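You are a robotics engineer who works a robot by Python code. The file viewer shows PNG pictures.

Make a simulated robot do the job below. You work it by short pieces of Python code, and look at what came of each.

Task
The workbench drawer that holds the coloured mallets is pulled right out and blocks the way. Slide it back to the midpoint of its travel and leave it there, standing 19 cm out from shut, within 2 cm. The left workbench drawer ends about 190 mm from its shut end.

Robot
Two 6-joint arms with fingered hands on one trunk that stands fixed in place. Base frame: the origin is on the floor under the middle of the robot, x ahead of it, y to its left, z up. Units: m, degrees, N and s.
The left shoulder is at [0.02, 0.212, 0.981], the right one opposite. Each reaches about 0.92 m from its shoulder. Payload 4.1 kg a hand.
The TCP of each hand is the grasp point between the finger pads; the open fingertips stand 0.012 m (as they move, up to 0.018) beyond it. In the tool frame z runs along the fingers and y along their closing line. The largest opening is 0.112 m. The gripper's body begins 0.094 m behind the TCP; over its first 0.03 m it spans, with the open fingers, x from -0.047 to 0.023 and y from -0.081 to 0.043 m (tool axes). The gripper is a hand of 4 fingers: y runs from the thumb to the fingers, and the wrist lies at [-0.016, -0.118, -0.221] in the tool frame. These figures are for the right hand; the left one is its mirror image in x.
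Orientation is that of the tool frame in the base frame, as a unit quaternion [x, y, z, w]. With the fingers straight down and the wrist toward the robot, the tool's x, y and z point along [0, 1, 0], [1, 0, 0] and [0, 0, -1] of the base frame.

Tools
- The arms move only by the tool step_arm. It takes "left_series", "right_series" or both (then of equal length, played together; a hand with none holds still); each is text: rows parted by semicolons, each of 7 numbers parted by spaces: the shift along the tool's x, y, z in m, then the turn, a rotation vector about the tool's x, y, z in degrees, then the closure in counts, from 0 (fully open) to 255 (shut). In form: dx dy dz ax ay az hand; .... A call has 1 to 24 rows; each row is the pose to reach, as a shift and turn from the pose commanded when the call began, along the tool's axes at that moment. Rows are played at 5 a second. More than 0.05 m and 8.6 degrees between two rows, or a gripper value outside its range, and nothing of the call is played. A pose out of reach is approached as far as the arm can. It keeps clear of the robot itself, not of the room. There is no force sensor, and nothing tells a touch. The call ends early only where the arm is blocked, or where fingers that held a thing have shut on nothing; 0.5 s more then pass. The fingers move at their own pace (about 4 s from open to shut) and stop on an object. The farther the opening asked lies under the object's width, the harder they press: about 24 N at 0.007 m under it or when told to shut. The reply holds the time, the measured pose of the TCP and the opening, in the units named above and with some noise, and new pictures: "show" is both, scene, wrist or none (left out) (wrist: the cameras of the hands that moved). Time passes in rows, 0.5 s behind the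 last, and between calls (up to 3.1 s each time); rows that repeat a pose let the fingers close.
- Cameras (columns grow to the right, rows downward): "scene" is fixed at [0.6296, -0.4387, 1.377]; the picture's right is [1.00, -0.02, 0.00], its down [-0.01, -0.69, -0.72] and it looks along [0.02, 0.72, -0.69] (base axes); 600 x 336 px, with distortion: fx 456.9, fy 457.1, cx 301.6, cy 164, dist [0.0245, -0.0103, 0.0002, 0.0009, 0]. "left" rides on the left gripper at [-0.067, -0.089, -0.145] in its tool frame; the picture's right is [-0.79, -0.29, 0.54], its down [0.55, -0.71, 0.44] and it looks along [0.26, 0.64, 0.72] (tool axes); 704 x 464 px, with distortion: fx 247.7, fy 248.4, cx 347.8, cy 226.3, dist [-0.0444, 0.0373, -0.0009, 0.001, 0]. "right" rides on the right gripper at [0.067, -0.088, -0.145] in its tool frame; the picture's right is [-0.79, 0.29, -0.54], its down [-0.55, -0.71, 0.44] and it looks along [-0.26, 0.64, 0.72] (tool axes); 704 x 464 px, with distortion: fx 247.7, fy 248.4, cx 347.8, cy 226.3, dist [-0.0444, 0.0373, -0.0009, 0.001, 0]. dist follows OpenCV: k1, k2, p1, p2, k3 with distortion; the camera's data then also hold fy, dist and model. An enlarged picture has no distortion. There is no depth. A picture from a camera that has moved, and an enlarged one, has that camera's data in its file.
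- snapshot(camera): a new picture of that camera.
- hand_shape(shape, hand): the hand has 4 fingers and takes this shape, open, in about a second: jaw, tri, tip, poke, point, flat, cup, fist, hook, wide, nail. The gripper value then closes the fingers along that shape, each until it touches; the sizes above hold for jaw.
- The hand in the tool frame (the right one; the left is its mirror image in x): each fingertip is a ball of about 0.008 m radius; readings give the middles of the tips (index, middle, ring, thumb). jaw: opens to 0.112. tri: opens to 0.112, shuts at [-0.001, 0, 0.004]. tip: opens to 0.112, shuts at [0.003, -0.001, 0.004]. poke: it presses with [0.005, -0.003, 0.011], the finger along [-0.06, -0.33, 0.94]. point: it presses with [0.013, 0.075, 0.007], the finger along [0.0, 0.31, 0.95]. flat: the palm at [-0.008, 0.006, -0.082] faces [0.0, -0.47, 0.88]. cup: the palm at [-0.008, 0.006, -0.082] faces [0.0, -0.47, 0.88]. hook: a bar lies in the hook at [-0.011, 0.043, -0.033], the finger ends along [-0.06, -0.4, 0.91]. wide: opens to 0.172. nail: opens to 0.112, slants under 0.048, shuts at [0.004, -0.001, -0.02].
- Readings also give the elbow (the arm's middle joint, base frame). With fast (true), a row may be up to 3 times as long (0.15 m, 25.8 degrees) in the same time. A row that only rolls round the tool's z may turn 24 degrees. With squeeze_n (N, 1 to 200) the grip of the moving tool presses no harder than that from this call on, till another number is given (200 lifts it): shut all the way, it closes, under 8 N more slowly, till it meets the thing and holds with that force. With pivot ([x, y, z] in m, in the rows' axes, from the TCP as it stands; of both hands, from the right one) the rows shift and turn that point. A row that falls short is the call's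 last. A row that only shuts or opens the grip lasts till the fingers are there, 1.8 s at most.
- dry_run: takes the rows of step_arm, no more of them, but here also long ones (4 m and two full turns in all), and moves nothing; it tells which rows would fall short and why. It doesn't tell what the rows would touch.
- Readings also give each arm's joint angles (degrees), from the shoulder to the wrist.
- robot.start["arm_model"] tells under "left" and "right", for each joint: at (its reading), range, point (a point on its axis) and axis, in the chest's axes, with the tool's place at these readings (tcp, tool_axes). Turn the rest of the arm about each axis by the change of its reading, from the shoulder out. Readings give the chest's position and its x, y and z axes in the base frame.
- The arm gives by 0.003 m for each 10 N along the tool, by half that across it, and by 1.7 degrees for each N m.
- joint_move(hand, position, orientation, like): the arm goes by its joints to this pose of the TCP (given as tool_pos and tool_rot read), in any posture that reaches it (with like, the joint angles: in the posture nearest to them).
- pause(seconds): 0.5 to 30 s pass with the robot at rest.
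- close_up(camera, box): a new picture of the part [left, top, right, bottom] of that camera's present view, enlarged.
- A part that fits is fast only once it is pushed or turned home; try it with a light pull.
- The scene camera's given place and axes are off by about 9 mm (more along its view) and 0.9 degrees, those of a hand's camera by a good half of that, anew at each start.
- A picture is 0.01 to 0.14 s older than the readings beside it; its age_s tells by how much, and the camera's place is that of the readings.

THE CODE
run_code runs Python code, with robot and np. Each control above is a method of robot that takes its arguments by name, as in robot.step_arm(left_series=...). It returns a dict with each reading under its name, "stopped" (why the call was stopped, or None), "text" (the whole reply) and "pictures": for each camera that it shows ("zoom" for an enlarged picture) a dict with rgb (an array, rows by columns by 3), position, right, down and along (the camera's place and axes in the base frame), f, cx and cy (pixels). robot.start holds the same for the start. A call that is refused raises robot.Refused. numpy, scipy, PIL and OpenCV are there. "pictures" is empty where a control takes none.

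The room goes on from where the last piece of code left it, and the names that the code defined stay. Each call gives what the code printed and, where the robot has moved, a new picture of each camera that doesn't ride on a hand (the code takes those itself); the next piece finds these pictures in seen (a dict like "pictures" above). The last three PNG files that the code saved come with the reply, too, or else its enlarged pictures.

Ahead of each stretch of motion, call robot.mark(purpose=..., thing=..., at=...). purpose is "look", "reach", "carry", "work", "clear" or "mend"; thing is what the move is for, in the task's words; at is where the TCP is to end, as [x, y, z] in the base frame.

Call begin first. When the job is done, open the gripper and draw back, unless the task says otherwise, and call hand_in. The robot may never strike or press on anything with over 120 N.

Request:
begin()

```text
The code runs in /workdir/runs/start0.
time: 0.0
left_tool_pos: [0.5291, 0.3631, 0.9252]
left_tool_rot: [0.633, 0.774, -0.001, -0.001]
left_grip_width: 0.1118
left_shape: jaw
left_fingertips: [[-0.0115, 0.0632, 0.0048], [0.0099, 0.064, 0.0034], [0.0339, 0.0642, -0.0001], [-0.0007, -0.0642, 0.0023]]
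left_joint angles: [11.7, 15.9, 0.0, 122.1, -92.6, 15.0, 79.9]
left_elbow: [0.1538, 0.3579, 1.2998]
right_tool_pos: [0.6338, -0.1824, 0.9283]
right_tool_rot: [0.633, 0.774, 0.0, 0.0]
right_grip_width: 0.1116
right_shape: jaw
right_fingertips: [[0.0116, 0.0633, 0.0037], [-0.0114, 0.0637, 0.0038], [-0.034, 0.0639, 0.0005], [-0.0003, -0.0641, 0.0018]]
right_joint angles: [-10.0, 33.8, 0.0, 98.6, -51.1, 19.6, 36.5]
right_elbow: [0.259, -0.2709, 1.266]
chest position: [0.0006, 0.0001, 0.979]
chest axes: [[1.0, 0.0, 0.0], [0.0, 1.0, 0.0], [0.0, 0.0, 1.0]]
at 0 s; pictures: scene
```

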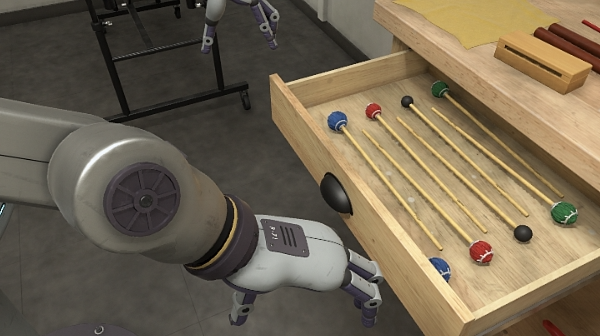

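```python
import numpy as np, cv2
from PIL import Image
print(robot.start.keys())
print(robot.start['arm_model'])
P={}
for c in ['scene','left','right']:
    r=robot.snapshot(camera=c)
    p=r['pictures'][c]; P[c]=p
    print(c,{k:v for k,v in p.items() if k!='rgb'})
    Image.fromarray(p['rgb']).resize((p['rgb'].shape[1]*2,p['rgb'].shape[0]*2),Image.LANCZOS).save(f'{c}0.png')
print(r['text'])
```

```text
dict_keys(['stopped', 'text', 'time', 'left_tool_pos', 'left_tool_rot', 'left_grip_width', 'left_shape', 'left_fingertips', 'left_joint angles', 'left_elbow', 'right_tool_pos', 'right_tool_rot', 'right_grip_width', 'right_shape', 'right_fingertips', 'right_joint angles', 'right_elbow', 'chest position', 'chest axes', 'pictures', 'arm_model'])
{'left': {'at': [11.73, 15.89, 0.0, 122.11, -92.62, 14.98, 79.91], 'range': [[-129.0, 129.0], [-84.0, 118.0], [0.0, 0.0], [2.0, 147.0], [-164.0, 164.0], [-115.0, 115.0], [-172.0, 172.0]], 'point': [[0.02, 0.1566, -0.1514], [0.02, 0.2119, 0.0], [0.0499, 0.2546, 0.0988], [0.154, 0.3574, 0.3174], [0.2393, 0.3595, 0.2715], [0.4105, 0.3558, 0.1663], [0.4517, 0.3641, 0.1103]], 'axis': [[0.0, 0.3429, 0.9394], [-0.2033, 0.9198, -0.3357], [0.0, 0.0, 0.0], [-0.2033, 0.9198, -0.3357], [-0.6552, 0.127, 0.7447], [0.7361, 0.3289, 0.5916], [-0.5891, -0.1192, 0.7993]], 'slides': [False, False, False, False, False, False, False], 'tcp': [0.5294, 0.363, -0.0552], 'tool_axes': [[-0.1992, 0.98, -0.0007], [0.98, 0.1992, -0.001], [-0.0009, -0.0009, -1.0]]}, 'right': {'at': [-10.0, 33.84, 0.0, 98.65, -51.09, 19.57, 36.54], 'range': [[-129.0, 129.0], [-84.0, 118.0], [0.0, 0.0], [2.0, 147.0], [-164.0, 164.0], [-115.0, 115.0], [-172.0, 172.0]], 'point': [[0.02, -0.1566, -0.1514], [0.02, -0.2119, 0.0], [0.0812, -0.2336, 0.0908], [0.2538, -0.2723, 0.2856], [0.3433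, -0.2458, 0.2591], [0.5211, -0.2219, 0.1688], [0.5624, -0.2135, 0.1129]], 'axis': [[0.0, 0.3429, -0.9394], [-0.1736, 0.9251, 0.3377], [0.0, 0.0, 0.0], [-0.1736, 0.9251, 0.3377], [0.7262, 0.3519, -0.5906], [-0.6266, 0.6921, -0.3582], [0.5896, 0.1205, -0.7987]], 'slides': [False, False, False, False, False, False, False], 'tcp': [0.6336, -0.1821, -0.0526], 'tool_axes': [[-0.2001, 0.9798, 0.0001], [0.9798, 0.2, 0.0], [0.0, 0.0001, -1.0]]}}
scene {'position': array([ 0.6296, -0.4387,  1.377 ]), 'right': array([ 0.9998, -0.0214,  0.    ]), 'down': array([-0.0148, -0.6896, -0.724 ]), 'along': array([ 0.0155,  0.7239, -0.6898]), 'f': 456.9, 'cx': 301.6, 'cy': 164.0, 'fy': 457.1, 'dist': array([ 0.0245, -0.0103,  0.0002,  0.0009,  0.    ]), 'model': 'radial', 'age_s': 0.041}
left {'position': array([0.4571, 0.2796, 1.0693]), 'right': array([-0.1231, -0.8345, -0.5372]), 'down': array([-0.8064,  0.3997, -0.4359]), 'along': array([ 0.5784,  0.3796, -0.7221]), 'f': 247.7, 'cx': 347.8, 'cy': 226.3, 'fy': 248.4, 'dist': array([-0.0444,  0.0373, -0.0009,  0.001 ,  0.    ]), 'model': 'radial', 'age_s': 0.017}
right {'position': array([ 0.5324, -0.1342,  1.0728]), 'right': array([ 0.438 , -0.7201,  0.5382]), 'down': array([-0.5863, -0.6827, -0.4362]), 'along': array([ 0.6814, -0.1244, -0.7212]), 'f': 247.7, 'cx': 347.8, 'cy': 226.3, 'fy': 248.4, 'dist': array([-0.0444,  0.0373, -0.0009,  0.001 ,  0.    ]), 'model': 'radial', 'age_s': 0.019}
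taken
at 0 s; pictures: scene0.png, left0.png, right0.png
```

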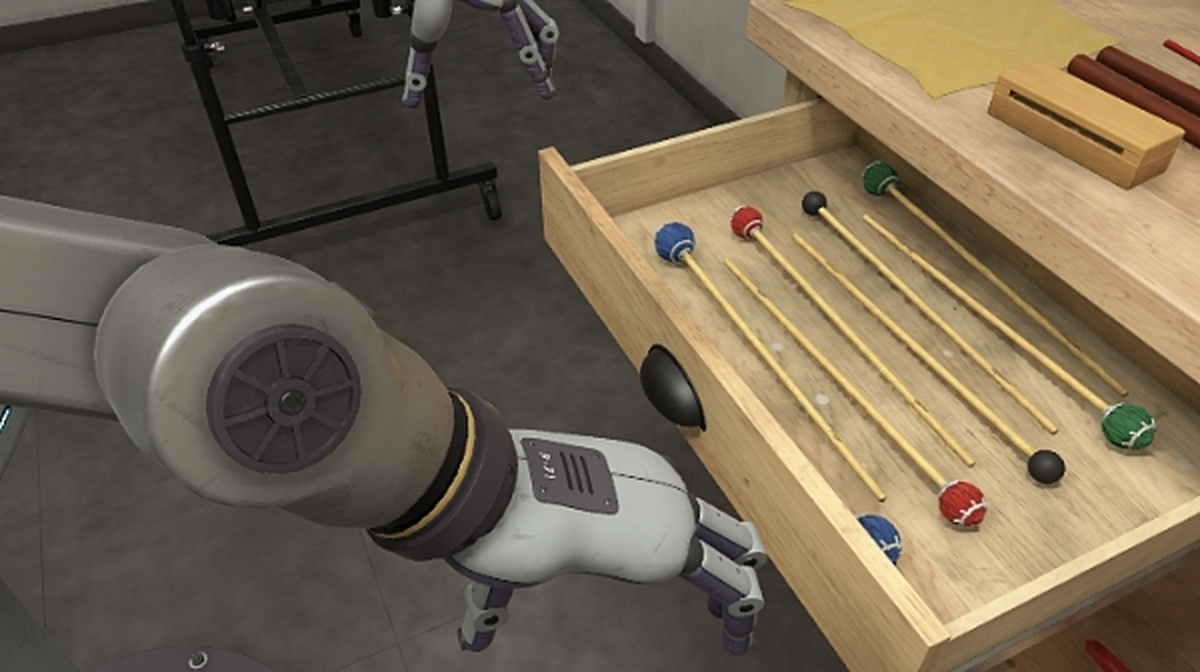

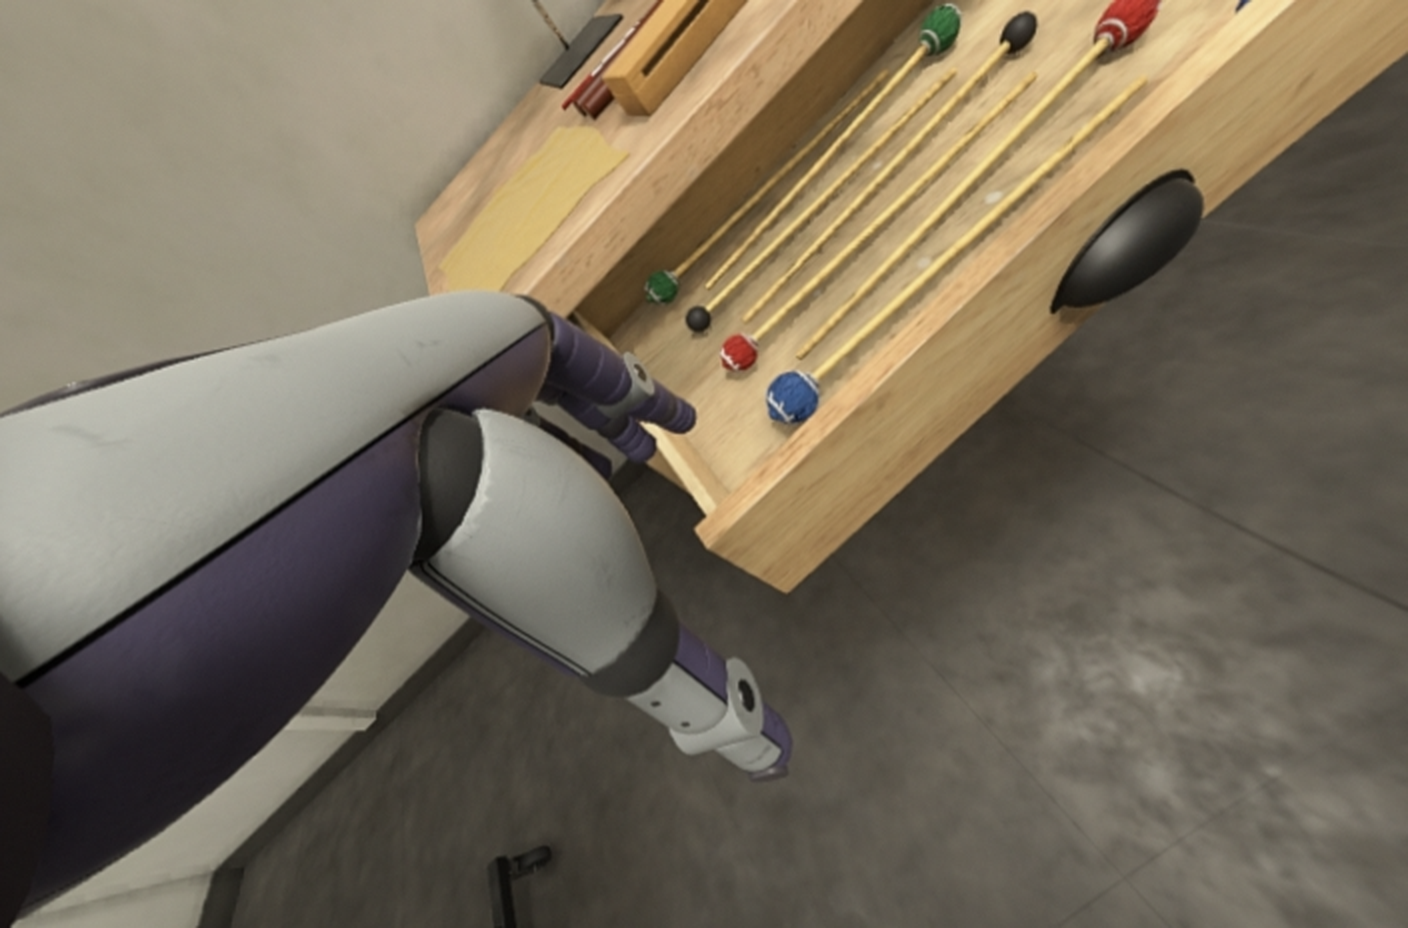

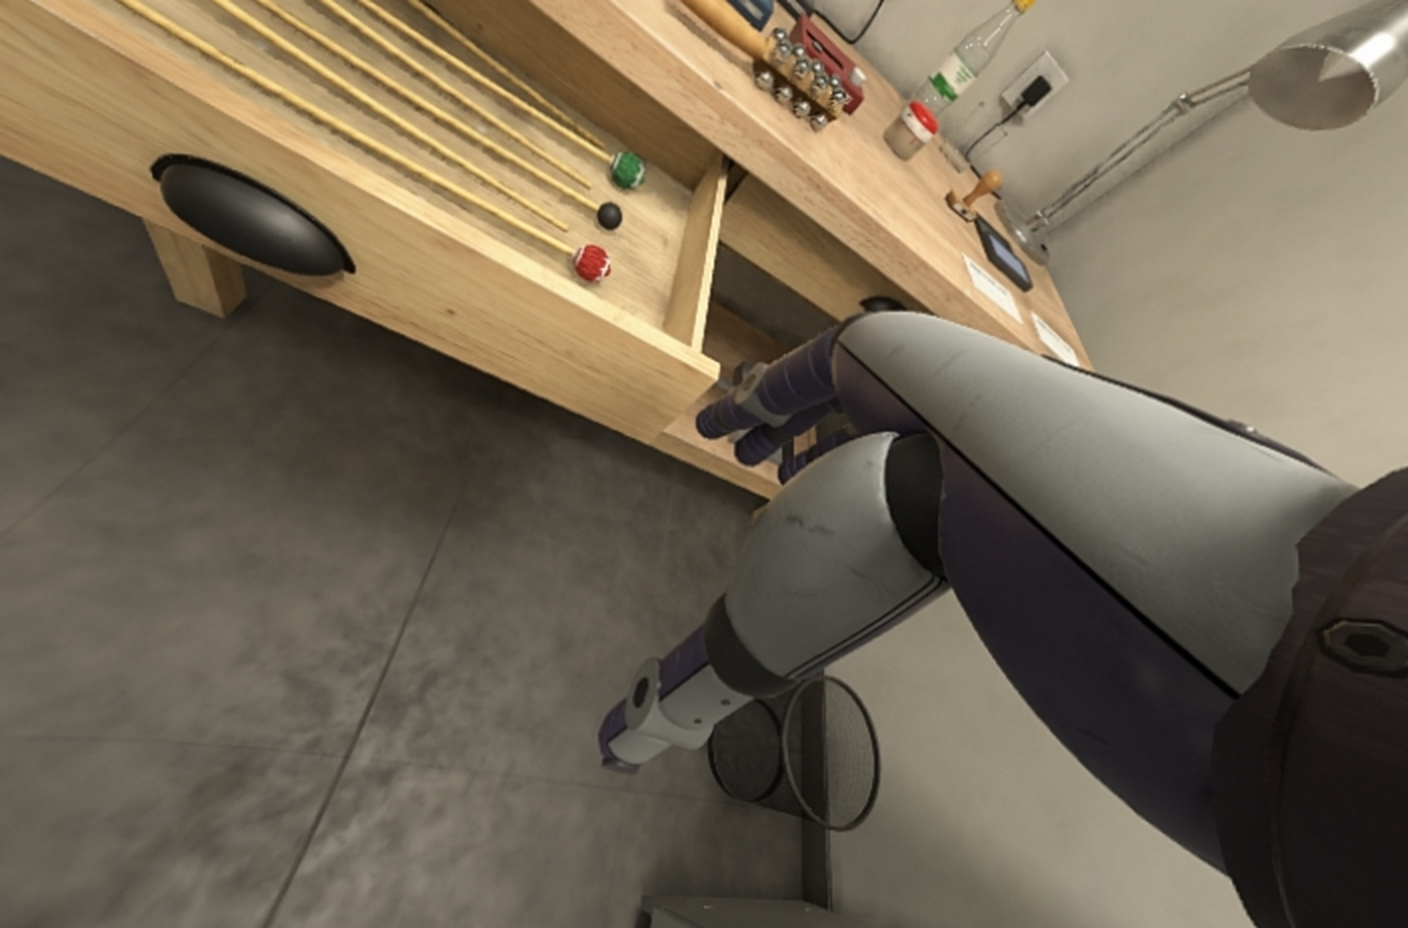

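```python
def ray(p,u,v):
    K=np.array([[p['f'],0,p['cx']],[0,p.get('fy',p['f']),p['cy']],[0,0,1.]])
    d=p.get('dist',None)
    if d is None: d=np.zeros(5)
    xy=cv2.undistortPointsIter(np.array([[[u,v]]],float),K,np.array(d,float),None,None,(3,100,1e-9))[0,0]
    r=xy[0]*np.array(p['right'])+xy[1]*np.array(p['down'])+np.array(p['along'])
    return np.array(p['position']),r/np.linalg.norm(r)
def proj(p,X):
    X=np.atleast_2d(np.array(X,float))
    R=np.array([p['right'],p['down'],p['along']])
    K=np.array([[p['f'],0,p['cx']],[0,p.get('fy',p['f']),p['cy']],[0,0,1.]])
    d=p.get('dist',None)
    if d is None: d=np.zeros(5)
    Xc=(X-np.array(p['position']))@R.T
    return cv2.projectPoints(Xc,np.zeros(3),np.zeros(3),K,np.array(d,float))[0][:,0]
def tri(rays):
    A=np.zeros((3,3));b=np.zeros(3)
    for o,d in rays:
        M=np.eye(3)-np.outer(d,d);A+=M;b+=M@o
    X=np.linalg.solve(A,b)
    return X,[round(float(np.linalg.norm(np.cross(X-o,d))),4) for o,d in rays]
def onz(r,z):
    o,d=r; return o+d*(z-o[2])/d[2]
Z={}
def zoom(name,cam,box):
    r=robot.close_up(camera=cam,box=box)
    p=r['pictures']['zoom']; Z[name]=p
    Image.fromarray(p['rgb']).save(name+'.png')
    print(name,p['rgb'].shape,{k:v for k,v in p.items() if k!='rgb'})
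    return p
zoom('s_a','scene',[250,20,450,150])
zoom('s_b','scene',[400,206,600,336])
zoom('r_a','right',[280,50,480,240])
```

```text
s_a (332, 600, 3) {'position': array([ 0.6296, -0.4387,  1.377 ]), 'right': array([ 0.9998, -0.0214,  0.    ]), 'down': array([-0.0148, -0.6896, -0.724 ]), 'along': array([ 0.0155,  0.7239, -0.6898]), 'f': 1169.9, 'cx': 176.6, 'cy': 367.6, 'age_s': 0.041}
s_b (332, 600, 3) {'position': array([ 0.6296, -0.4387,  1.377 ]), 'right': array([ 0.9998, -0.0214,  0.    ]), 'down': array([-0.0148, -0.6896, -0.724 ]), 'along': array([ 0.0155,  0.7239, -0.6898]), 'f': 1170.6, 'cx': -201.2, 'cy': -106.6, 'age_s': 0.041}
r_a (461, 704, 3) {'position': array([ 0.5324, -0.1342,  1.0728]), 'right': array([ 0.438 , -0.7201,  0.5382]), 'down': array([-0.5863, -0.6827, -0.4362]), 'along': array([ 0.6814, -0.1244, -0.7212]), 'f': 595.0, 'cx': 274.3, 'cy': 427.4, 'age_s': 0.019}
at 0 s; pictures: s_a.png, s_b.png, r_a.png
```

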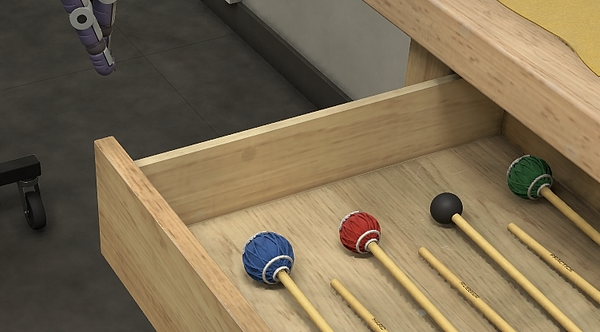

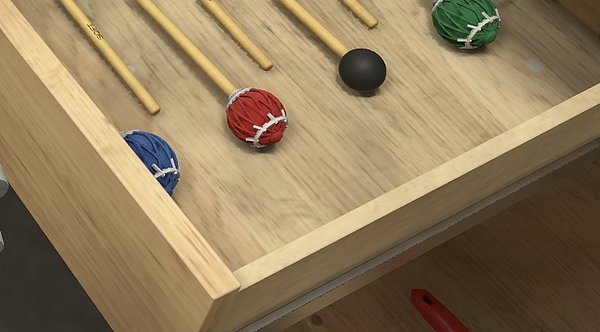

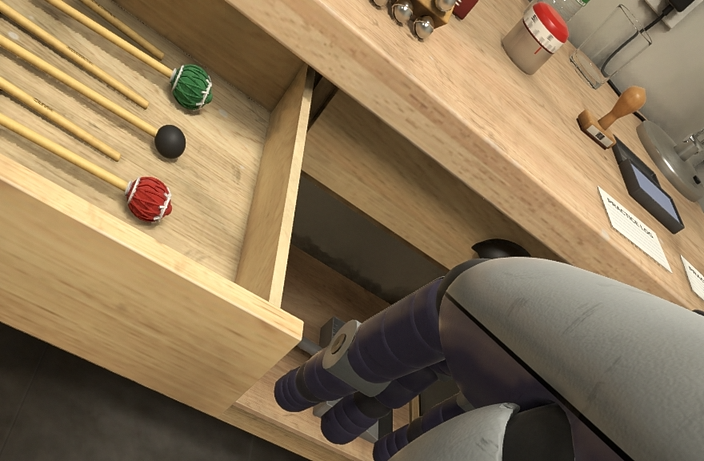

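```python
zoom('l_a','left',[270,120,450,310])
zoom('l_b','left',[440,0,640,180])
zoom('r_b','right',[50,40,220,180])
```

```text
l_a (461, 704, 3) {'position': array([0.4571, 0.2796, 1.0693]), 'right': array([-0.1231, -0.8345, -0.5372]), 'down': array([-0.8064,  0.3997, -0.4359]), 'along': array([ 0.5784,  0.3796, -0.7221]), 'f': 596.6, 'cx': 322.3, 'cy': 257.5, 'age_s': 0.017}
l_b (461, 704, 3) {'position': array([0.4571, 0.2796, 1.0693]), 'right': array([-0.1231, -0.8345, -0.5372]), 'down': array([-0.8064,  0.3997, -0.4359]), 'along': array([ 0.5784,  0.3796, -0.7221]), 'f': 629.4, 'cx': -131.8, 'cy': 575.8, 'age_s': 0.017}
r_b (461, 704, 3) {'position': array([ 0.5324, -0.1342,  1.0728]), 'right': array([ 0.438 , -0.7201,  0.5382]), 'down': array([-0.5863, -0.6827, -0.4362]), 'along': array([ 0.6814, -0.1244, -0.7212]), 'f': 802.1, 'cx': 1038.3, 'cy': 607.4, 'age_s': 0.019}
at 0 s; pictures: l_a.png, l_b.png, r_b.png
```

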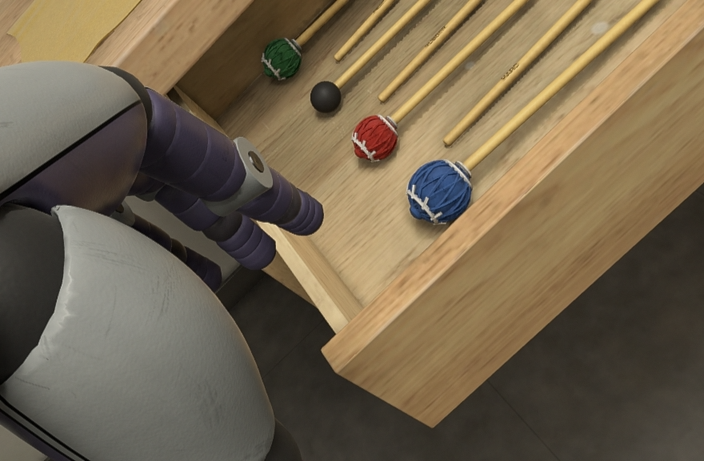

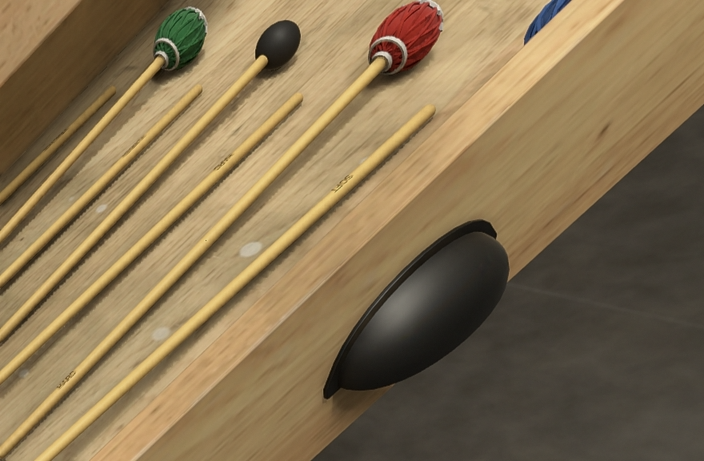

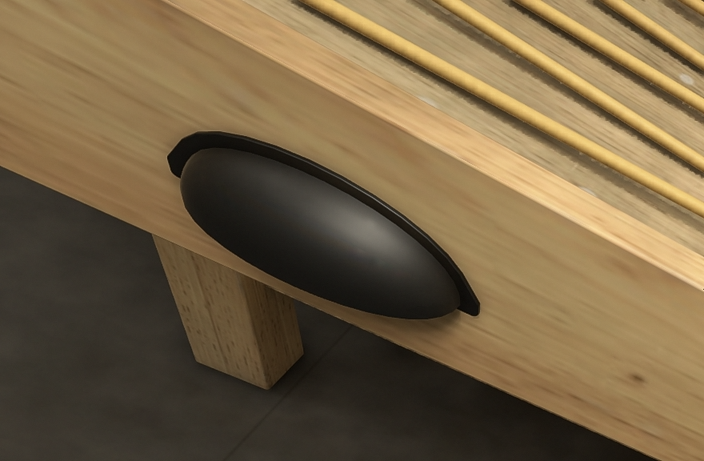

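```python
def T(*obs): 
    return tri([ray((Z[n] if n in Z else P[n]),u,v) for n,u,v in obs])
F={
'FL_top_out':[('s_a',95,141),('l_a',337,372)],
'FL_top_in':[('s_a',113,136),('l_a',321,350)],
'FL_bot_out':[('s_a',101,254),('l_a',433,428)],
'FR_top_out':[('s_b',215,300),('r_a',301,338)],
'FR_top_in':[('s_b',241,287),('r_a',303,322)],
'blackR':[('s_b',362.5,70),('r_a',170,141),('l_b',278,44)],
'redR':[('s_b',256.5,117),('r_a',149,199),('l_b',407,36)],
'greenR':[('s_b',465,19),('r_a',191,87),('l_b',181,38)],
'blackL':[('s_a',446,208),('l_a',325.5,97)],
'redL':[('s_a',360,232),('l_a',375,138)],
'blueL':[('s_a',268,257),('l_a',440,192)],
'greenL':[('s_a',530,177),('l_a',281,59)],
'hL':[('l_b',326,398),('r_b',176,177)],
'hR':[('l_b',497,237),('r_b',477,316)],
'knot':[('l_b',604,129),('r_b',636,378)],
}
for k,o in F.items():
    X,e=T(*o); print(k,X.round(4),e)
```

```text
FL_top_out [0.5782 0.4046 0.8363] [0.0014, 0.0014]
FL_top_in [0.593  0.4121 0.8359] [0.0016, 0.0016]
FL_bot_out [0.5786 0.4062 0.7162] [0.0002, 0.0002]
FR_top_out [ 0.8463 -0.1563  0.8209] [0.0008, 0.0008]
FR_top_in [ 0.8612 -0.1499  0.8206] [0.0002, 0.0002]
blackR [1.0191 0.0449 0.7396] [0.0044, 0.0024, 0.0056]
redR [0.9341 0.0064 0.7431] [0.004, 0.0022, 0.0048]
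greenR [1.1029 0.0823 0.7454] [0.0052, 0.0027, 0.0065]
blackL [0.892  0.4274 0.7422] [0.0048, 0.0048]
redL [0.8077 0.3892 0.7461] [0.004, 0.004]
blueL [0.7231 0.3512 0.7508] [0.0031, 0.0031]
greenL [0.9774 0.4665 0.7468] [0.0057, 0.0057]
hL [0.6887 0.1705 0.7521] [0.0016, 0.0016]
hR [0.7287 0.0758 0.7578] [0.0008, 0.0008]
knot [0.7559 0.0198 0.7626] [0.0015, 0.0015]
at 0 s; pictures: none, as the robot has not moved
```

```python
zoom('r_c','right',[340,65,460,165])
zoom('s_c','scene',[360,0,480,80])
zoom('l_c','left',[195,20,345,170])
```

```text
r_c (461, 704, 3) {'position': array([ 0.5324, -0.1342,  1.0728]), 'right': array([ 0.438 , -0.7201,  0.5382]), 'down': array([-0.5863, -0.6827, -0.4362]), 'along': array([ 0.6814, -0.1244, -0.7212]), 'f': 1126.6, 'cx': 112.4, 'cy': 739.3, 'age_s': 0.019}
s_c (332, 600, 3) {'position': array([ 0.6296, -0.4387,  1.377 ]), 'right': array([ 0.9998, -0.0214,  0.    ]), 'down': array([-0.0148, -0.6896, -0.724 ]), 'along': array([ 0.0155,  0.7239, -0.6898]), 'f': 1899.8, 'cx': -189.8, 'cy': 679.3, 'age_s': 0.041}
l_c (461, 704, 3) {'position': array([0.4571, 0.2796, 1.0693]), 'right': array([-0.1231, -0.8345, -0.5372]), 'down': array([-0.8064,  0.3997, -0.4359]), 'along': array([ 0.5784,  0.3796, -0.7221]), 'f': 752.1, 'cx': 591.5, 'cy': 631.3, 'age_s': 0.017}
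at 0 s; pictures: r_c.png, s_c.png, l_c.png
```

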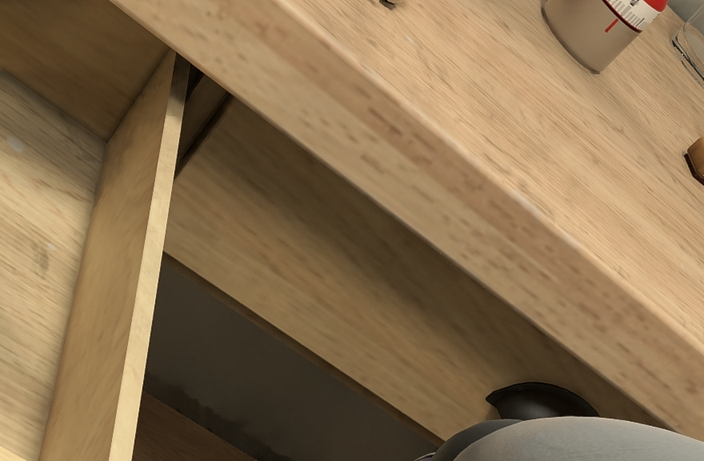

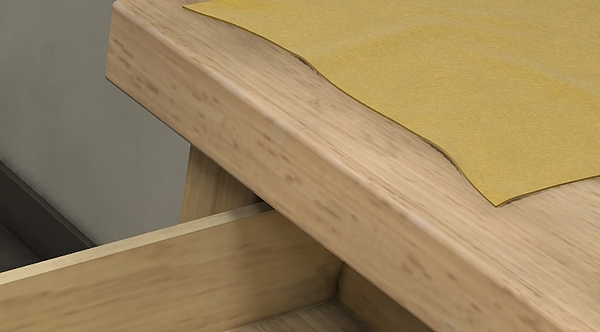

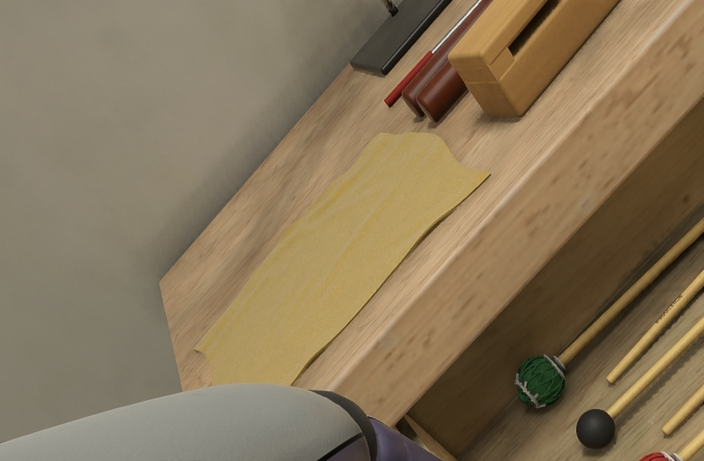

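```python
from scipy.optimize import least_squares
from scipy.spatial.transform import Rotation as Rot
camof=lambda n:{'s':'scene','l':'left','r':'right'}[n[0]]
def pic(n): return Z[n] if n in Z else P[n]
def corr(p,c):
    q=dict(p); R=Rot.from_rotvec(c[3:]).as_matrix()
    q['position']=np.array(p['position'])+c[:3]
    for k in ['right','down','along']: q[k]=R@np.array(p[k])
    return q
F['FR_bot_out']=[('r_a',220,418)]
F['cloth']=[('s_c',496,206),('l_c',491,174)]
F['backL']=[('s_a',501,135),('l_a',217,119)]
free=['blackR','redR','greenR','blackL','redL','blueL','greenL','cloth','backL']
X0={k:T(*F[k])[0] for k in F if len(F[k])>1}
LINES={
 'top_out':[('l_b',133,460),('l_b',626,0),('r_b',167,0),('r_b',703,291),('l_a',703,27),('s_a',243,331),('s_b',0,28),('r_a',0,178)],
 'bot_out':[('l_b',312,460),('l_b',703,105),('r_b',0,166),('r_b',657,460),('l_a',703,184),('s_a',155,331),('s_b',111,331),('s_b',0,164),('r_a',0,322)],
 'nb_bot':[('r_c',164,252),('r_c',440,440)],
 'bench_lo':[('r_c',111,0),('r_c',676,429),('s_c',106,77),('s_c',435,331),('l_c',405,415),('l_c',703,98)],
}
def unpack(x):
    C={'scene':x[0:6],'left':x[6:12],'right':x[12:18]}
    g=x[18:]
    x0,y0,zt,yaw,W,H,th,D,d1,z1,hw,hz,kt,kz=g[:14]
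    n=np.array([np.cos(yaw),np.sin(yaw),0]);t=np.array([-np.sin(yaw),np.cos(yaw),0]);z=np.array([0,0,1.]);O=np.array([x0,y0,zt])
    X={'FL_top_out':O+t*W/2,'FL_top_in':O+t*W/2+n*th,'FL_bot_out':O+t*W/2-z*H,'FR_top_out':O-t*W/2,'FR_top_in':O-t*W/2+n*th,'FR_bot_out':O-t*W/2-z*H,
       'hL':O+t*hw-z*hz-n*.002,'hR':O-t*hw-z*hz-n*.002,'knot':O+t*kt-z*kz}
    for i,k in enumerate(free): X[k]=g[14+3*i:17+3*i]
    L={'top_out':O,'bot_out':O-z*H,'nb_bot':O-z*H+n*D,'bench_lo':O+n*d1+z*z1}
    return C,X,L,(O,n,t)
def res(x):
    C,X,L,(O,n,t)=unpack(x); r=[]
    for k,obs in F.items():
        for nm,u,v in obs:
            r+=list((proj(corr(pic(nm),C[camof(nm)]),X[k])[0]-[u,v])/1.5)
    for k,obs in LINES.items():
        for nm,u,v in obs:
            p=corr(pic(nm),C[camof(nm)]);o,d=ray(p,u,v)
            N=np.cross(L[k]-o,t);N/=np.linalg.norm(N)
            r.append(N@d*p['f']/1.5)
    for c,s in [('scene',1),('left',.6),('right',.6)]:
        r+=list(C[c][:3]/(.006*s))+list(C[c][3:]/np.radians(.55*s))
    r+=[(X['redR'][2]-X['redL'][2])/.001,(X['greenR'][2]-X['greenL'][2])/.001,(X['blackR'][2]-X['blackL'][2])/.001]
    return np.array(r)
x=np.r_[np.zeros(18),.712,.124,.828,np.radians(25.5),.62,.12,.018,.38,.34,.01,.05,.07,-.11,.06,np.concatenate([X0[k] for k in free])]
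s=least_squares(res,x,loss='soft_l1',x_scale='jac')
cov=np.linalg.inv(s.jac.T@s.jac);sd=np.sqrt(np.diag(cov))
C,X,L,(O,n,t)=unpack(s.x)
for nm,v,e in zip('x0,y0,zt,yaw,W,H,th,D,d1,z1,hw,hz,kt,kz'.split(','),s.x[18:32],sd[18:32]): print(nm,round(v,4),round(e,4))
print(np.degrees(s.x[21]))
for c in C: print(c,C[c][:3].round(4),np.degrees(C[c][3:]).round(2))
print(res(s.x).round(1))
for k in free: print(k,((X[k]-O)@np.array([n,t,[0,0,1]]).T).round(4))
```

```text
x0 0.714 0.0038
y0 0.127 0.0038
zt 0.8232 0.0048
yaw 0.4204 0.0044
W 0.6321 0.0071
H 0.1193 0.0018
th 0.0166 0.0007
D 0.3901 0.0064
d1 0.3351 0.0054
z1 0.0068 0.0031
hw 0.0522 0.0007
hz 0.0741 0.0014
kt -0.1166 0.0014
kz 0.0676 0.0013
24.086277612850644
scene [ 0.0016  0.0032 -0.0107] [ 0.07  0.1  -0.39]
left [-0.0004  0.002  -0.0011] [ 0.44 -0.42  0.15]
right [-0.0001 -0.0044  0.0051] [-0.02  0.61 -0.07]
[-0.1  0.2 -0.5  0.1 -0.1  0.4  0.5 -0.1  0.2 -0.7  0.2 -0.3 -0.1  0.3
  0.3  0.9  0.1 -0.1  0.4 -0.3 -0.  -0.1 -0.   0.2 -0.1 -0.1 -0.2  0.2
  0.   0.  -0.2 -0.2 -0.1 -0.1  0.2  0.2 -0.1 -0.   0.1  0.   0.1  0.2
 -0.   0.1 -0.1 -0.  -0.2  0.3 -0.3 -0.2  0.1 -0.1  0.2  0.1  1.3 -0.5
 -0.3 -1.6 -0.8  4.5  0.7  0.6  0.6  0.4  0.1 -0.4 -1.   0.  -0.   0.2
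 -0.2 -0.1  0.1 -0.3  0.4  0.2  0.5 -0.9  1.1 -0.6 -0.2 -0.5 -0.3  0.1
 -0.   0.4  0.9 -0.4 -0.1 -0.7 -0.7  2.7 -0.4  0.7 -0.9  0.3  0.2  0.1
  0.  -0.3 -0.6  0.3  0.5 -1.8  0.1  0.2 -0.7 -0.1  0.6 -0.3  1.3 -1.3
  0.5 -0.  -1.2  1.4 -0.   1.9 -0.2 -0.  -0.  -0.1]
blackR [ 0.2508 -0.2015 -0.0898]
redR [ 0.1568 -0.202  -0.0862]
greenR [ 0.3433 -0.2017 -0.084 ]
blackL [ 0.2968  0.2042 -0.0897]
redL [ 0.2033  0.2037 -0.0862]
blueL [ 0.1094  0.2033 -0.0822]
greenL [ 0.3912  0.2049 -0.084 ]
cloth [0.374  0.1407 0.0582]
backL [ 0.4337  0.2993 -0.1033]
at 0 s; pictures: none, as the robot has not moved
```

```python
up=np.array([0,0,1.]); O0=O.copy(); C0={k:v.copy() for k,v in C.items()}; G0=s.x[18:32].copy()
AM=robot.start['arm_model']['left']; chest=np.array(robot.start['chest position'])
def fk(q):
    R=np.eye(3);p=np.zeros(3);pts=[]
    for a,pt,ax,qq in zip(AM['at'],AM['point'],AM['axis'],q):
        pt=np.array(pt);ax=np.array(ax);pts.append(R@pt+p+chest)
        if np.linalg.norm(ax)<.5: continue
        Ri=Rot.from_rotvec(ax/np.linalg.norm(ax)*np.radians(qq-a)).as_matrix()
        p=p+R@(pt-Ri@pt);R=R@Ri
    return R@np.array(AM['tcp'])+p+chest,R@np.array(AM['tool_axes']).T,pts
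def ik(p,R,q0):
    def f(q):
        a,b,_=fk(q);return np.r_[(a-p)*100,Rot.from_matrix(b@R.T).as_rotvec()*30,(q-q0)*1e-4]
    r=least_squares(f,np.array(q0,float));return r.x,np.abs(r.fun[:6]).max()
def Rtool(yaw,tilt):
    a=np.radians(yaw);b=np.radians(tilt)
    nn=np.array([np.cos(a),np.sin(a),0]);tt=np.array([-np.sin(a),np.cos(a),0])
    return np.array([tt,np.cos(b)*nn+np.sin(b)*up,np.sin(b)*nn-np.cos(b)*up]).T
B=np.array([n,t,up])
dr=lambda X:(np.array(X)-O0)@B.T
p0=np.array(robot.start['left_tool_pos']);R0=Rot.from_quat(robot.start['left_tool_rot']).as_matrix()
tip=np.array([0.0,0.0637,0.004])
print('tip now',dr(p0+R0@tip))
def rows(poses,pb,Rb,g=0):
    return '; '.join(' '.join(f'{v:.5f}' for v in np.r_[Rb.T@(p-pb),np.degrees(Rot.from_matrix(Rb.T@R).as_rotvec())])+f' {g}' for p,R in poses)
def approach(yaw,tilt,tt,N=14):
    R1=Rtool(yaw,tilt); rv=Rot.from_matrix(R0.T@R1).as_rotvec()
    a=dr(p0+R0@tip); d=np.array([-0.03,tt,-0.05])
    b=a+np.array([-0.045,-0.06,-0.04]); c=d+np.array([-0.06,0.01,0.005])
    out=[]
    for i in range(1,N+1):
        u=i/N; u=u*u*(3-2*u)
        q=(1-u)**3*a+3*u*(1-u)**2*b+3*u*u*(1-u)*c+u**3*d
        R=R0@Rot.from_rotvec(rv*u).as_matrix()
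        out.append((O0+q@B-R@tip,R))
    return out
for yaw,tilt,tt in [(24,55,.11),(24,45,.11)]:
    A=approach(yaw,tilt,tt); full=A+[(A[-1][0]+n*d,A[-1][1]) for d in [.05,.1,.15,.2,.23]]
    q=np.array(AM['at']);print(yaw,tilt,tt)
    for p,R in full:
        q,e=ik(p,R,q);print(dr(p+R@tip).round(3),q.round(0),round(e,3),fk(q)[2][3].round(2),fk(q)[2][5].round(2))
    print(robot.dry_run(left_series=rows(full,p0,R0))['text'])
```

```text
tip now [-0.01032302  0.27702595  0.09778614]
24 55 0.11
[-0.012  0.274  0.096] [  12.   16.   -0.  123. -100.   15.   87.] 0.0 [0.15 0.36 1.3 ] [0.41 0.35 1.14]
[-0.018  0.267  0.091] [  15.   16.   -0.  126. -121.   15.  106.] 0.0 [0.15 0.36 1.29] [0.4  0.34 1.13]
[-0.026  0.254  0.081] [  16.   17.    0.  128. -143.   19.  127.] 0.0 [0.16 0.37 1.29] [0.38 0.32 1.11]
[-0.035  0.238  0.068] [  16.   19.    0.  133. -156.   29.  141.] 0.0 [0.17 0.37 1.28] [0.37 0.29 1.08]
[-0.045  0.218  0.051] [  14.   24.    0.  138. -162.   43.  150.] 0.0 [0.2  0.37 1.27] [0.35 0.26 1.04]
[-0.054  0.197  0.031] [  12.   32.    0.  141. -164.   60.  155.] 0.0 [0.24 0.36 1.24] [0.34 0.23 1.  ]
[-0.06   0.175  0.011] [  10.   42.    0.  143. -164.   77.  160.] 0.0 [0.29 0.34 1.2 ] [0.33 0.19 0.95]
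[-0.062  0.155 -0.008] [   8.   52.    0.  141. -163.   91.  163.] 0.0 [0.33 0.32 1.15] [0.33 0.17 0.9 ]
[-0.06   0.138 -0.025] [   7.   61.    0.  137. -162.  101.  165.] 0.0 [0.36 0.3  1.1 ] [0.33 0.14 0.86]
[-0.055  0.125 -0.037] [   6.   68.    0.  132. -162.  108.  167.] 0.0 [0.38 0.28 1.07] [0.34 0.13 0.82]
[-0.047  0.117 -0.044] [   6.   73.   -0.  127. -162.  112.  167.] 0.0 [0.38 0.28 1.04] [0.35 0.12 0.79]
[-0.039  0.112 -0.048] [   7.   76.   -0.  122. -163.  114.  167.] 0.0 [0.39 0.27 1.02] [0.36 0.11 0.77]
[-0.033  0.11  -0.05 ] [   7.   78.   -0.  119. -164.  115.  166.] 0.0 [0.39 0.27 1.  ] [0.37 0.11 0.76]
[-0.03  0.11 -0.05] [   7.   78.   -0.  118. -164.  115.  166.] 0.0 [0.39 0.27 1.  ] [0.37 0.11 0.75]
[ 0.02  0.11 -0.05] [   9.   77.   -0.  109. -167.  106.  163.] 0.0 [0.39 0.28 1.  ] [0.42 0.13 0.75]
[ 0.07  0.11 -0.05] [  11.   77.   -0.   99. -169.   96.  161.] 0.0 [0.39 0.29 1.  ] [0.46 0.15 0.75]
[ 0.12  0.11 -0.05] [  12.   79.   -0.   87. -170.   86.  159.] 0.0 [0.38 0.3  0.99] [0.51 0.17 0.75]
[ 0.17  0.11 -0.05] [  13.   82.   -0.   74. -171.   76.  158.] 0.0 [0.38 0.3  0.97] [0.55 0.19 0.75]
[ 0.2   0.11 -0.05] [  14.   84.   -0.   64. -171.   68.  157.] 0.0 [0.38 0.29 0.95] [0.58 0.21 0.75]
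left hand would fall short: row 15, 16, 17, 18, 19 (row 15: joint 4 at its end (1 is at the shoulder); short by 0.014 m and 1.0 degrees; another posture of the arm reaches the last pose)
left fingertips at the last pose, as now bent (base frame): [[0.857, 0.298, 0.774], [0.848, 0.319, 0.774], [0.836, 0.339, 0.777], [0.784, 0.279, 0.671]]
24 45 0.11
[-0.012  0.274  0.096] [ 12.  16.  -0. 123. -99.  15.  86.] 0.0 [0.15 0.36 1.3 ] [0.41 0.35 1.14]
[-0.018  0.267  0.091] [  14.   16.   -0.  126. -117.   15.  103.] 0.0 [0.15 0.36 1.29] [0.4  0.34 1.13]
[-0.026  0.254  0.081] [  15.   17.   -0.  128. -137.   18.  123.] 0.0 [0.16 0.37 1.29] [0.39 0.32 1.11]
[-0.035  0.238  0.068] [  15.   19.    0.  132. -151.   26.  137.] 0.0 [0.17 0.37 1.28] [0.37 0.29 1.09]
[-0.045  0.218  0.051] [  13.   23.    0.  136. -158.   38.  147.] 0.0 [0.2  0.36 1.27] [0.36 0.26 1.05]
[-0.054  0.197  0.031] [  11.   30.    0.  140. -160.   53.  153.] 0.0 [0.23 0.36 1.25] [0.35 0.23 1.01]
[-0.06   0.175  0.011] [   9.   38.    0.  142. -161.   67.  158.] 0.0 [0.28 0.34 1.22] [0.34 0.2  0.97]
[-0.062  0.155 -0.008] [   6.   47.    0.  141. -160.   80.  162.] 0.0 [0.32 0.32 1.18] [0.34 0.17 0.93]
[-0.06   0.138 -0.025] [   5.   55.    0.  139. -159.   90.  165.] 0.0 [0.34 0.3  1.14] [0.34 0.15 0.89]
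[-0.055  0.125 -0.037] [   4.   61.    0.  135. -158.   96.  166.] 0.0 [0.36 0.28 1.11] [0.35 0.13 0.86]
[-0.047  0.117 -0.044] [   4.   66.    0.  131. -158.  100.  167.] 0.0 [0.37 0.27 1.08] [0.35 0.12 0.84]
[-0.039  0.112 -0.048] [   4.   69.    0.  128. -158.  103.  167.] 0.0 [0.38 0.27 1.07] [0.36 0.12 0.82]
[-0.033  0.11  -0.05 ] [   4.   70.    0.  125. -158.  104.  167.] 0.0 [0.38 0.27 1.06] [0.37 0.11 0.81]
[-0.03  0.11 -0.05] [   4.   71.    0.  124. -158.  104.  167.] 0.0 [0.38 0.27 1.05] [0.37 0.11 0.8 ]
[ 0.02  0.11 -0.05] [   7.   70.    0.  115. -161.   95.  163.] 0.0 [0.38 0.28 1.05] [0.42 0.13 0.8 ]
[ 0.07  0.11 -0.05] [   8.   70.    0.  105. -163.   86.  160.] 0.0 [0.38 0.29 1.05] [0.46 0.15 0.8 ]
[ 0.12  0.11 -0.05] [  10.   72.    0.   94. -164.   77.  158.] 0.0 [0.38 0.3  1.03] [0.51 0.17 0.8 ]
[ 0.17  0.11 -0.05] [  11.   75.    0.   81. -165.   67.  155.] 0.0 [0.38 0.3  1.01] [0.55 0.19 0.8 ]
[ 0.2   0.11 -0.05] [  12.   77.    0.   72. -164.   60.  154.] 0.0 [0.38 0.3  1.  ] [0.58 0.21 0.8 ]
every row is in reach
left fingertips at the last pose, as now bent (base frame): [[0.857, 0.298, 0.774], [0.848, 0.319, 0.774], [0.836, 0.339, 0.777], [0.769, 0.272, 0.685]]
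at 0 s; pictures: scene
```

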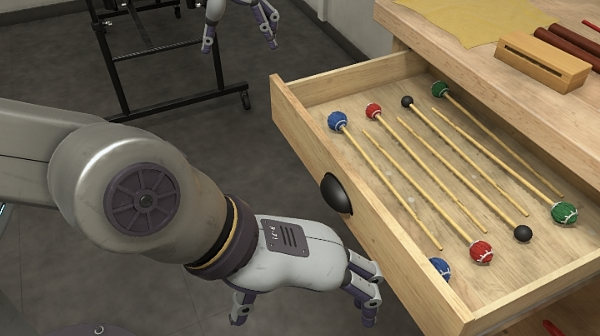

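```python
rng=np.array(AM['range'])
def Rt2(yaw,tilt,roll): return Rot.from_rotvec(n*np.radians(roll)).as_matrix()@Rtool(yaw,tilt)
for tt in [.11,.14]:
  for yaw in [12,24]:
    for tilt in [38,45]:
      for roll in [-15,0,15]:
        R=Rt2(yaw,tilt,roll);q=np.array([4,70,0,125,-150,100,160.]);o=[]
        for d in [-.03,.1,.2]:
            q,e=ik(O0+np.array([d,tt,-.045])@B-R@tip,R,q);o.append(q[[3,4,5,6]].round(0))
        print(tt,yaw,tilt,roll,*o)
```

```text
0.11 12 38 -15 [ 126. -184.   93.  174.] [  99. -186.   67.  177.] [  71. -189.   45.  180.]
0.11 12 38 0 [ 128. -176.   90.  161.] [ 102. -179.   64.  160.] [  74. -180.   44.  160.]
0.11 12 38 15 [ 129. -167.   88.  147.] [ 103. -170.   64.  142.] [  76. -170.   44.  139.]
0.11 12 45 -15 [ 122. -185.  102.  174.] [  97. -187.   76.  177.] [  69. -189.   54.  180.]
0.11 12 45 0 [ 125. -180.   99.  160.] [  99. -183.   73.  161.] [  72. -185.   52.  163.]
0.11 12 45 15 [ 127. -174.   97.  147.] [ 101. -177.   71.  145.] [  74. -178.   50.  145.]
0.11 24 38 -15 [ 128. -162.   95.  181.] [ 102. -166.   71.  174.] [  75. -166.   51.  169.]
0.11 24 38 0 [ 128. -155.   95.  167.] [ 102. -159.   72.  157.] [  75. -159.   53.  150.]
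0.11 24 38 15 [ 127. -148.   95.  153.] [ 101. -154.   74.  141.] [  74. -153.   56.  133.]
0.11 24 45 -15 [ 124. -162.  104.  181.] [  99. -167.   80.  174.] [  72. -168.   59.  170.]
0.11 24 45 0 [ 125. -158.  104.  167.] [  99. -164.   80.  159.] [  73. -164.   60.  154.]
0.11 24 45 15 [ 125. -154.  104.  153.] [  99. -161.   81.  143.] [  72. -161.   62.  137.]
0.14 12 38 -15 [ 128. -188.   93.  173.] [ 101. -190.   67.  178.] [  73. -193.   46.  183.]
0.14 12 38 0 [ 130. -181.   91.  160.] [ 103. -182.   64.  161.] [  76. -184.   44.  163.]
0.14 12 38 15 [ 132. -172.   89.  147.] [ 105. -174.   64.  143.] [  78. -174.   44.  141.]
0.14 12 45 -15 [ 124. -190.  102.  173.] [  98. -191.   76.  177.] [  71. -193.   55.  182.]
0.14 12 45 0 [ 127. -185.  100.  159.] [ 101. -186.   73.  162.] [  74. -188.   52.  165.]
0.14 12 45 15 [ 129. -179.   98.  146.] [ 103. -181.   71.  146.] [  76. -182.   51.  147.]
0.14 24 38 -15 [ 130. -166.   96.  180.] [ 104. -170.   71.  174.] [  78. -169.   52.  171.]
0.14 24 38 0 [ 130. -159.   96.  166.] [ 104. -163.   73.  158.] [  79. -162.   54.  153.]
0.14 24 38 15 [ 130. -152.   97.  153.] [ 104. -157.   75.  142.] [  78. -156.   56.  135.]
0.14 24 45 -15 [ 127. -167.  106.  180.] [ 101. -171.   81.  175.] [  75. -171.   60.  172.]
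0.14 24 45 0 [ 128. -163.  106.  167.] [ 102. -167.   81.  160.] [  76. -168.   61.  156.]
0.14 24 45 15 [ 128. -159.  106.  153.] [ 102. -164.   82.  144.] [  76. -165.   62.  139.]
at 0 s; pictures: none, as the robot has not moved
```

```python
R1=Rt2(25,42,12)
def approach2(R1,d,N=14):
    rv=Rot.from_matrix(R0.T@R1).as_rotvec()
    a=dr(p0+R0@tip)
    b=a+np.array([-0.045,-0.06,-0.04]); c=d+np.array([-0.055,0.01,0.005])
    out=[]
    for i in range(1,N+1):
        u=i/N; u=u*u*(3-2*u)
        q=(1-u)**3*a+3*u*(1-u)**2*b+3*u*u*(1-u)*c+u**3*d
        R=R0@Rot.from_rotvec(rv*u).as_matrix()
        out.append((O0+q@B-R@tip,R))
    return out
A=approach2(R1,np.array([-0.03,0.105,-0.048]))
full=A+[(A[-1][0]+n*d,A[-1][1]) for d in [.05,.1,.15,.2,.235]]
q=np.array(AM['at'])
for p,R in full:
    q,e=ik(p,R,q);print(dr(p+R@tip).round(3),q.round(0))
txt=robot.dry_run(left_series=rows(full,p0,R0))['text'];print(txt)
if 'every row is in reach' in txt:
    robot.mark(purpose='reach',thing='front of the left workbench drawer with the mallets',at=[float(v) for v in A[-1][0]])
    r=robot.step_arm(left_series=rows(A,p0,R0),show='both');print(r['text'])
    pc,Rc=A[-1]
    P['left1']=r['pictures']['left']
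    Image.fromarray(P['left1']['rgb']).resize((1408,928),Image.LANCZOS).save('left1.png')
    P['right1']=robot.snapshot(camera='right')['pictures']['right']
    Image.fromarray(P['right1']['rgb']).save('right1.png')
```

```text
[-0.012  0.274  0.096] [ 12.  16.   0. 123. -98.  15.  85.]
[-0.018  0.267  0.091] [  14.   16.    0.  126. -115.   16.  101.]
[-0.026  0.254  0.081] [  14.   17.    0.  128. -133.   19.  118.]
[-0.035  0.237  0.068] [  13.   19.    0.  132. -145.   27.  131.]
[-0.044  0.217  0.051] [  11.   23.    0.  136. -151.   39.  140.]
[-0.052  0.195  0.032] [   8.   30.    0.  139. -153.   52.  146.]
[-0.058  0.172  0.012] [   5.   37.    0.  141. -154.   65.  150.]
[-0.06   0.151 -0.007] [   2.   46.    0.  140. -152.   77.  154.]
[-0.058  0.134 -0.023] [   1.   53.    0.  138. -151.   85.  156.]
[-0.053  0.121 -0.035] [  -1.   59.    0.  134. -150.   92.  157.]
[-0.046  0.112 -0.042] [  -1.   64.    0.  131. -150.   96.  158.]
[-0.038  0.107 -0.046] [  -1.   66.    0.  128. -150.   99.  157.]
[-0.032  0.105 -0.048] [  -0.   68.    0.  125. -150.  100.  157.]
[-0.03   0.105 -0.048] [  -0.   69.    0.  125. -150.  101.  157.]
[ 0.02   0.105 -0.048] [   3.   68.    0.  116. -154.   92.  152.]
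[ 0.07   0.105 -0.048] [   5.   69.    0.  106. -156.   84.  148.]
[ 0.12   0.105 -0.048] [   7.   71.    0.   94. -157.   75.  144.]
[ 0.17   0.105 -0.048] [   8.   74.    0.   81. -157.   66.  141.]
[ 0.205  0.105 -0.048] [   9.   77.    0.   71. -156.   59.  138.]
every row is in reach
left fingertips at the last pose, as now bent (base frame): [[0.863, 0.296, 0.773], [0.855, 0.316, 0.779], [0.843, 0.335, 0.786], [0.765, 0.282, 0.693]]
time: 3.2
left_tool_pos: [0.5965, 0.1955, 0.7368]
left_tool_rot: [0.53, 0.762, 0.356, 0.11]
left_grip_width: 0.1118
left_shape: jaw
left_fingertips: [[-0.0115, 0.0632, 0.0048], [0.0099, 0.064, 0.0034], [0.0339, 0.0642, -0.0001], [-0.0007, -0.0642, 0.0023]]
left_joint angles: [-0.3, 68.9, 0.0, 124.1, -150.1, 100.5, 156.4]
left_elbow: [0.3807, 0.2449, 1.0751]
right_tool_pos: [0.6339, -0.1824, 0.9283]
right_tool_rot: [0.633, 0.774, 0.0, 0.0]
right_grip_width: 0.1116
right_shape: jaw
right_fingertips: [[0.0116, 0.0633, 0.0037], [-0.0114, 0.0637, 0.0038], [-0.034, 0.0639, 0.0005], [-0.0003, -0.0641, 0.0018]]
right_joint angles: [-10.0, 33.8, 0.0, 98.7, -51.1, 19.6, 36.6]
right_elbow: [0.259, -0.2709, 1.266]
left joints allow a turn about the tool's z of: [10.0, -10.0]
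chest position: [0.0006, 0.0001, 0.979]
chest axes: [[1.0, 0.0, 0.0], [0.0, 1.0, 0.0], [0.0, 0.0, 1.0]]
at 3 s; pictures: scene, left1.png, right1.png
```

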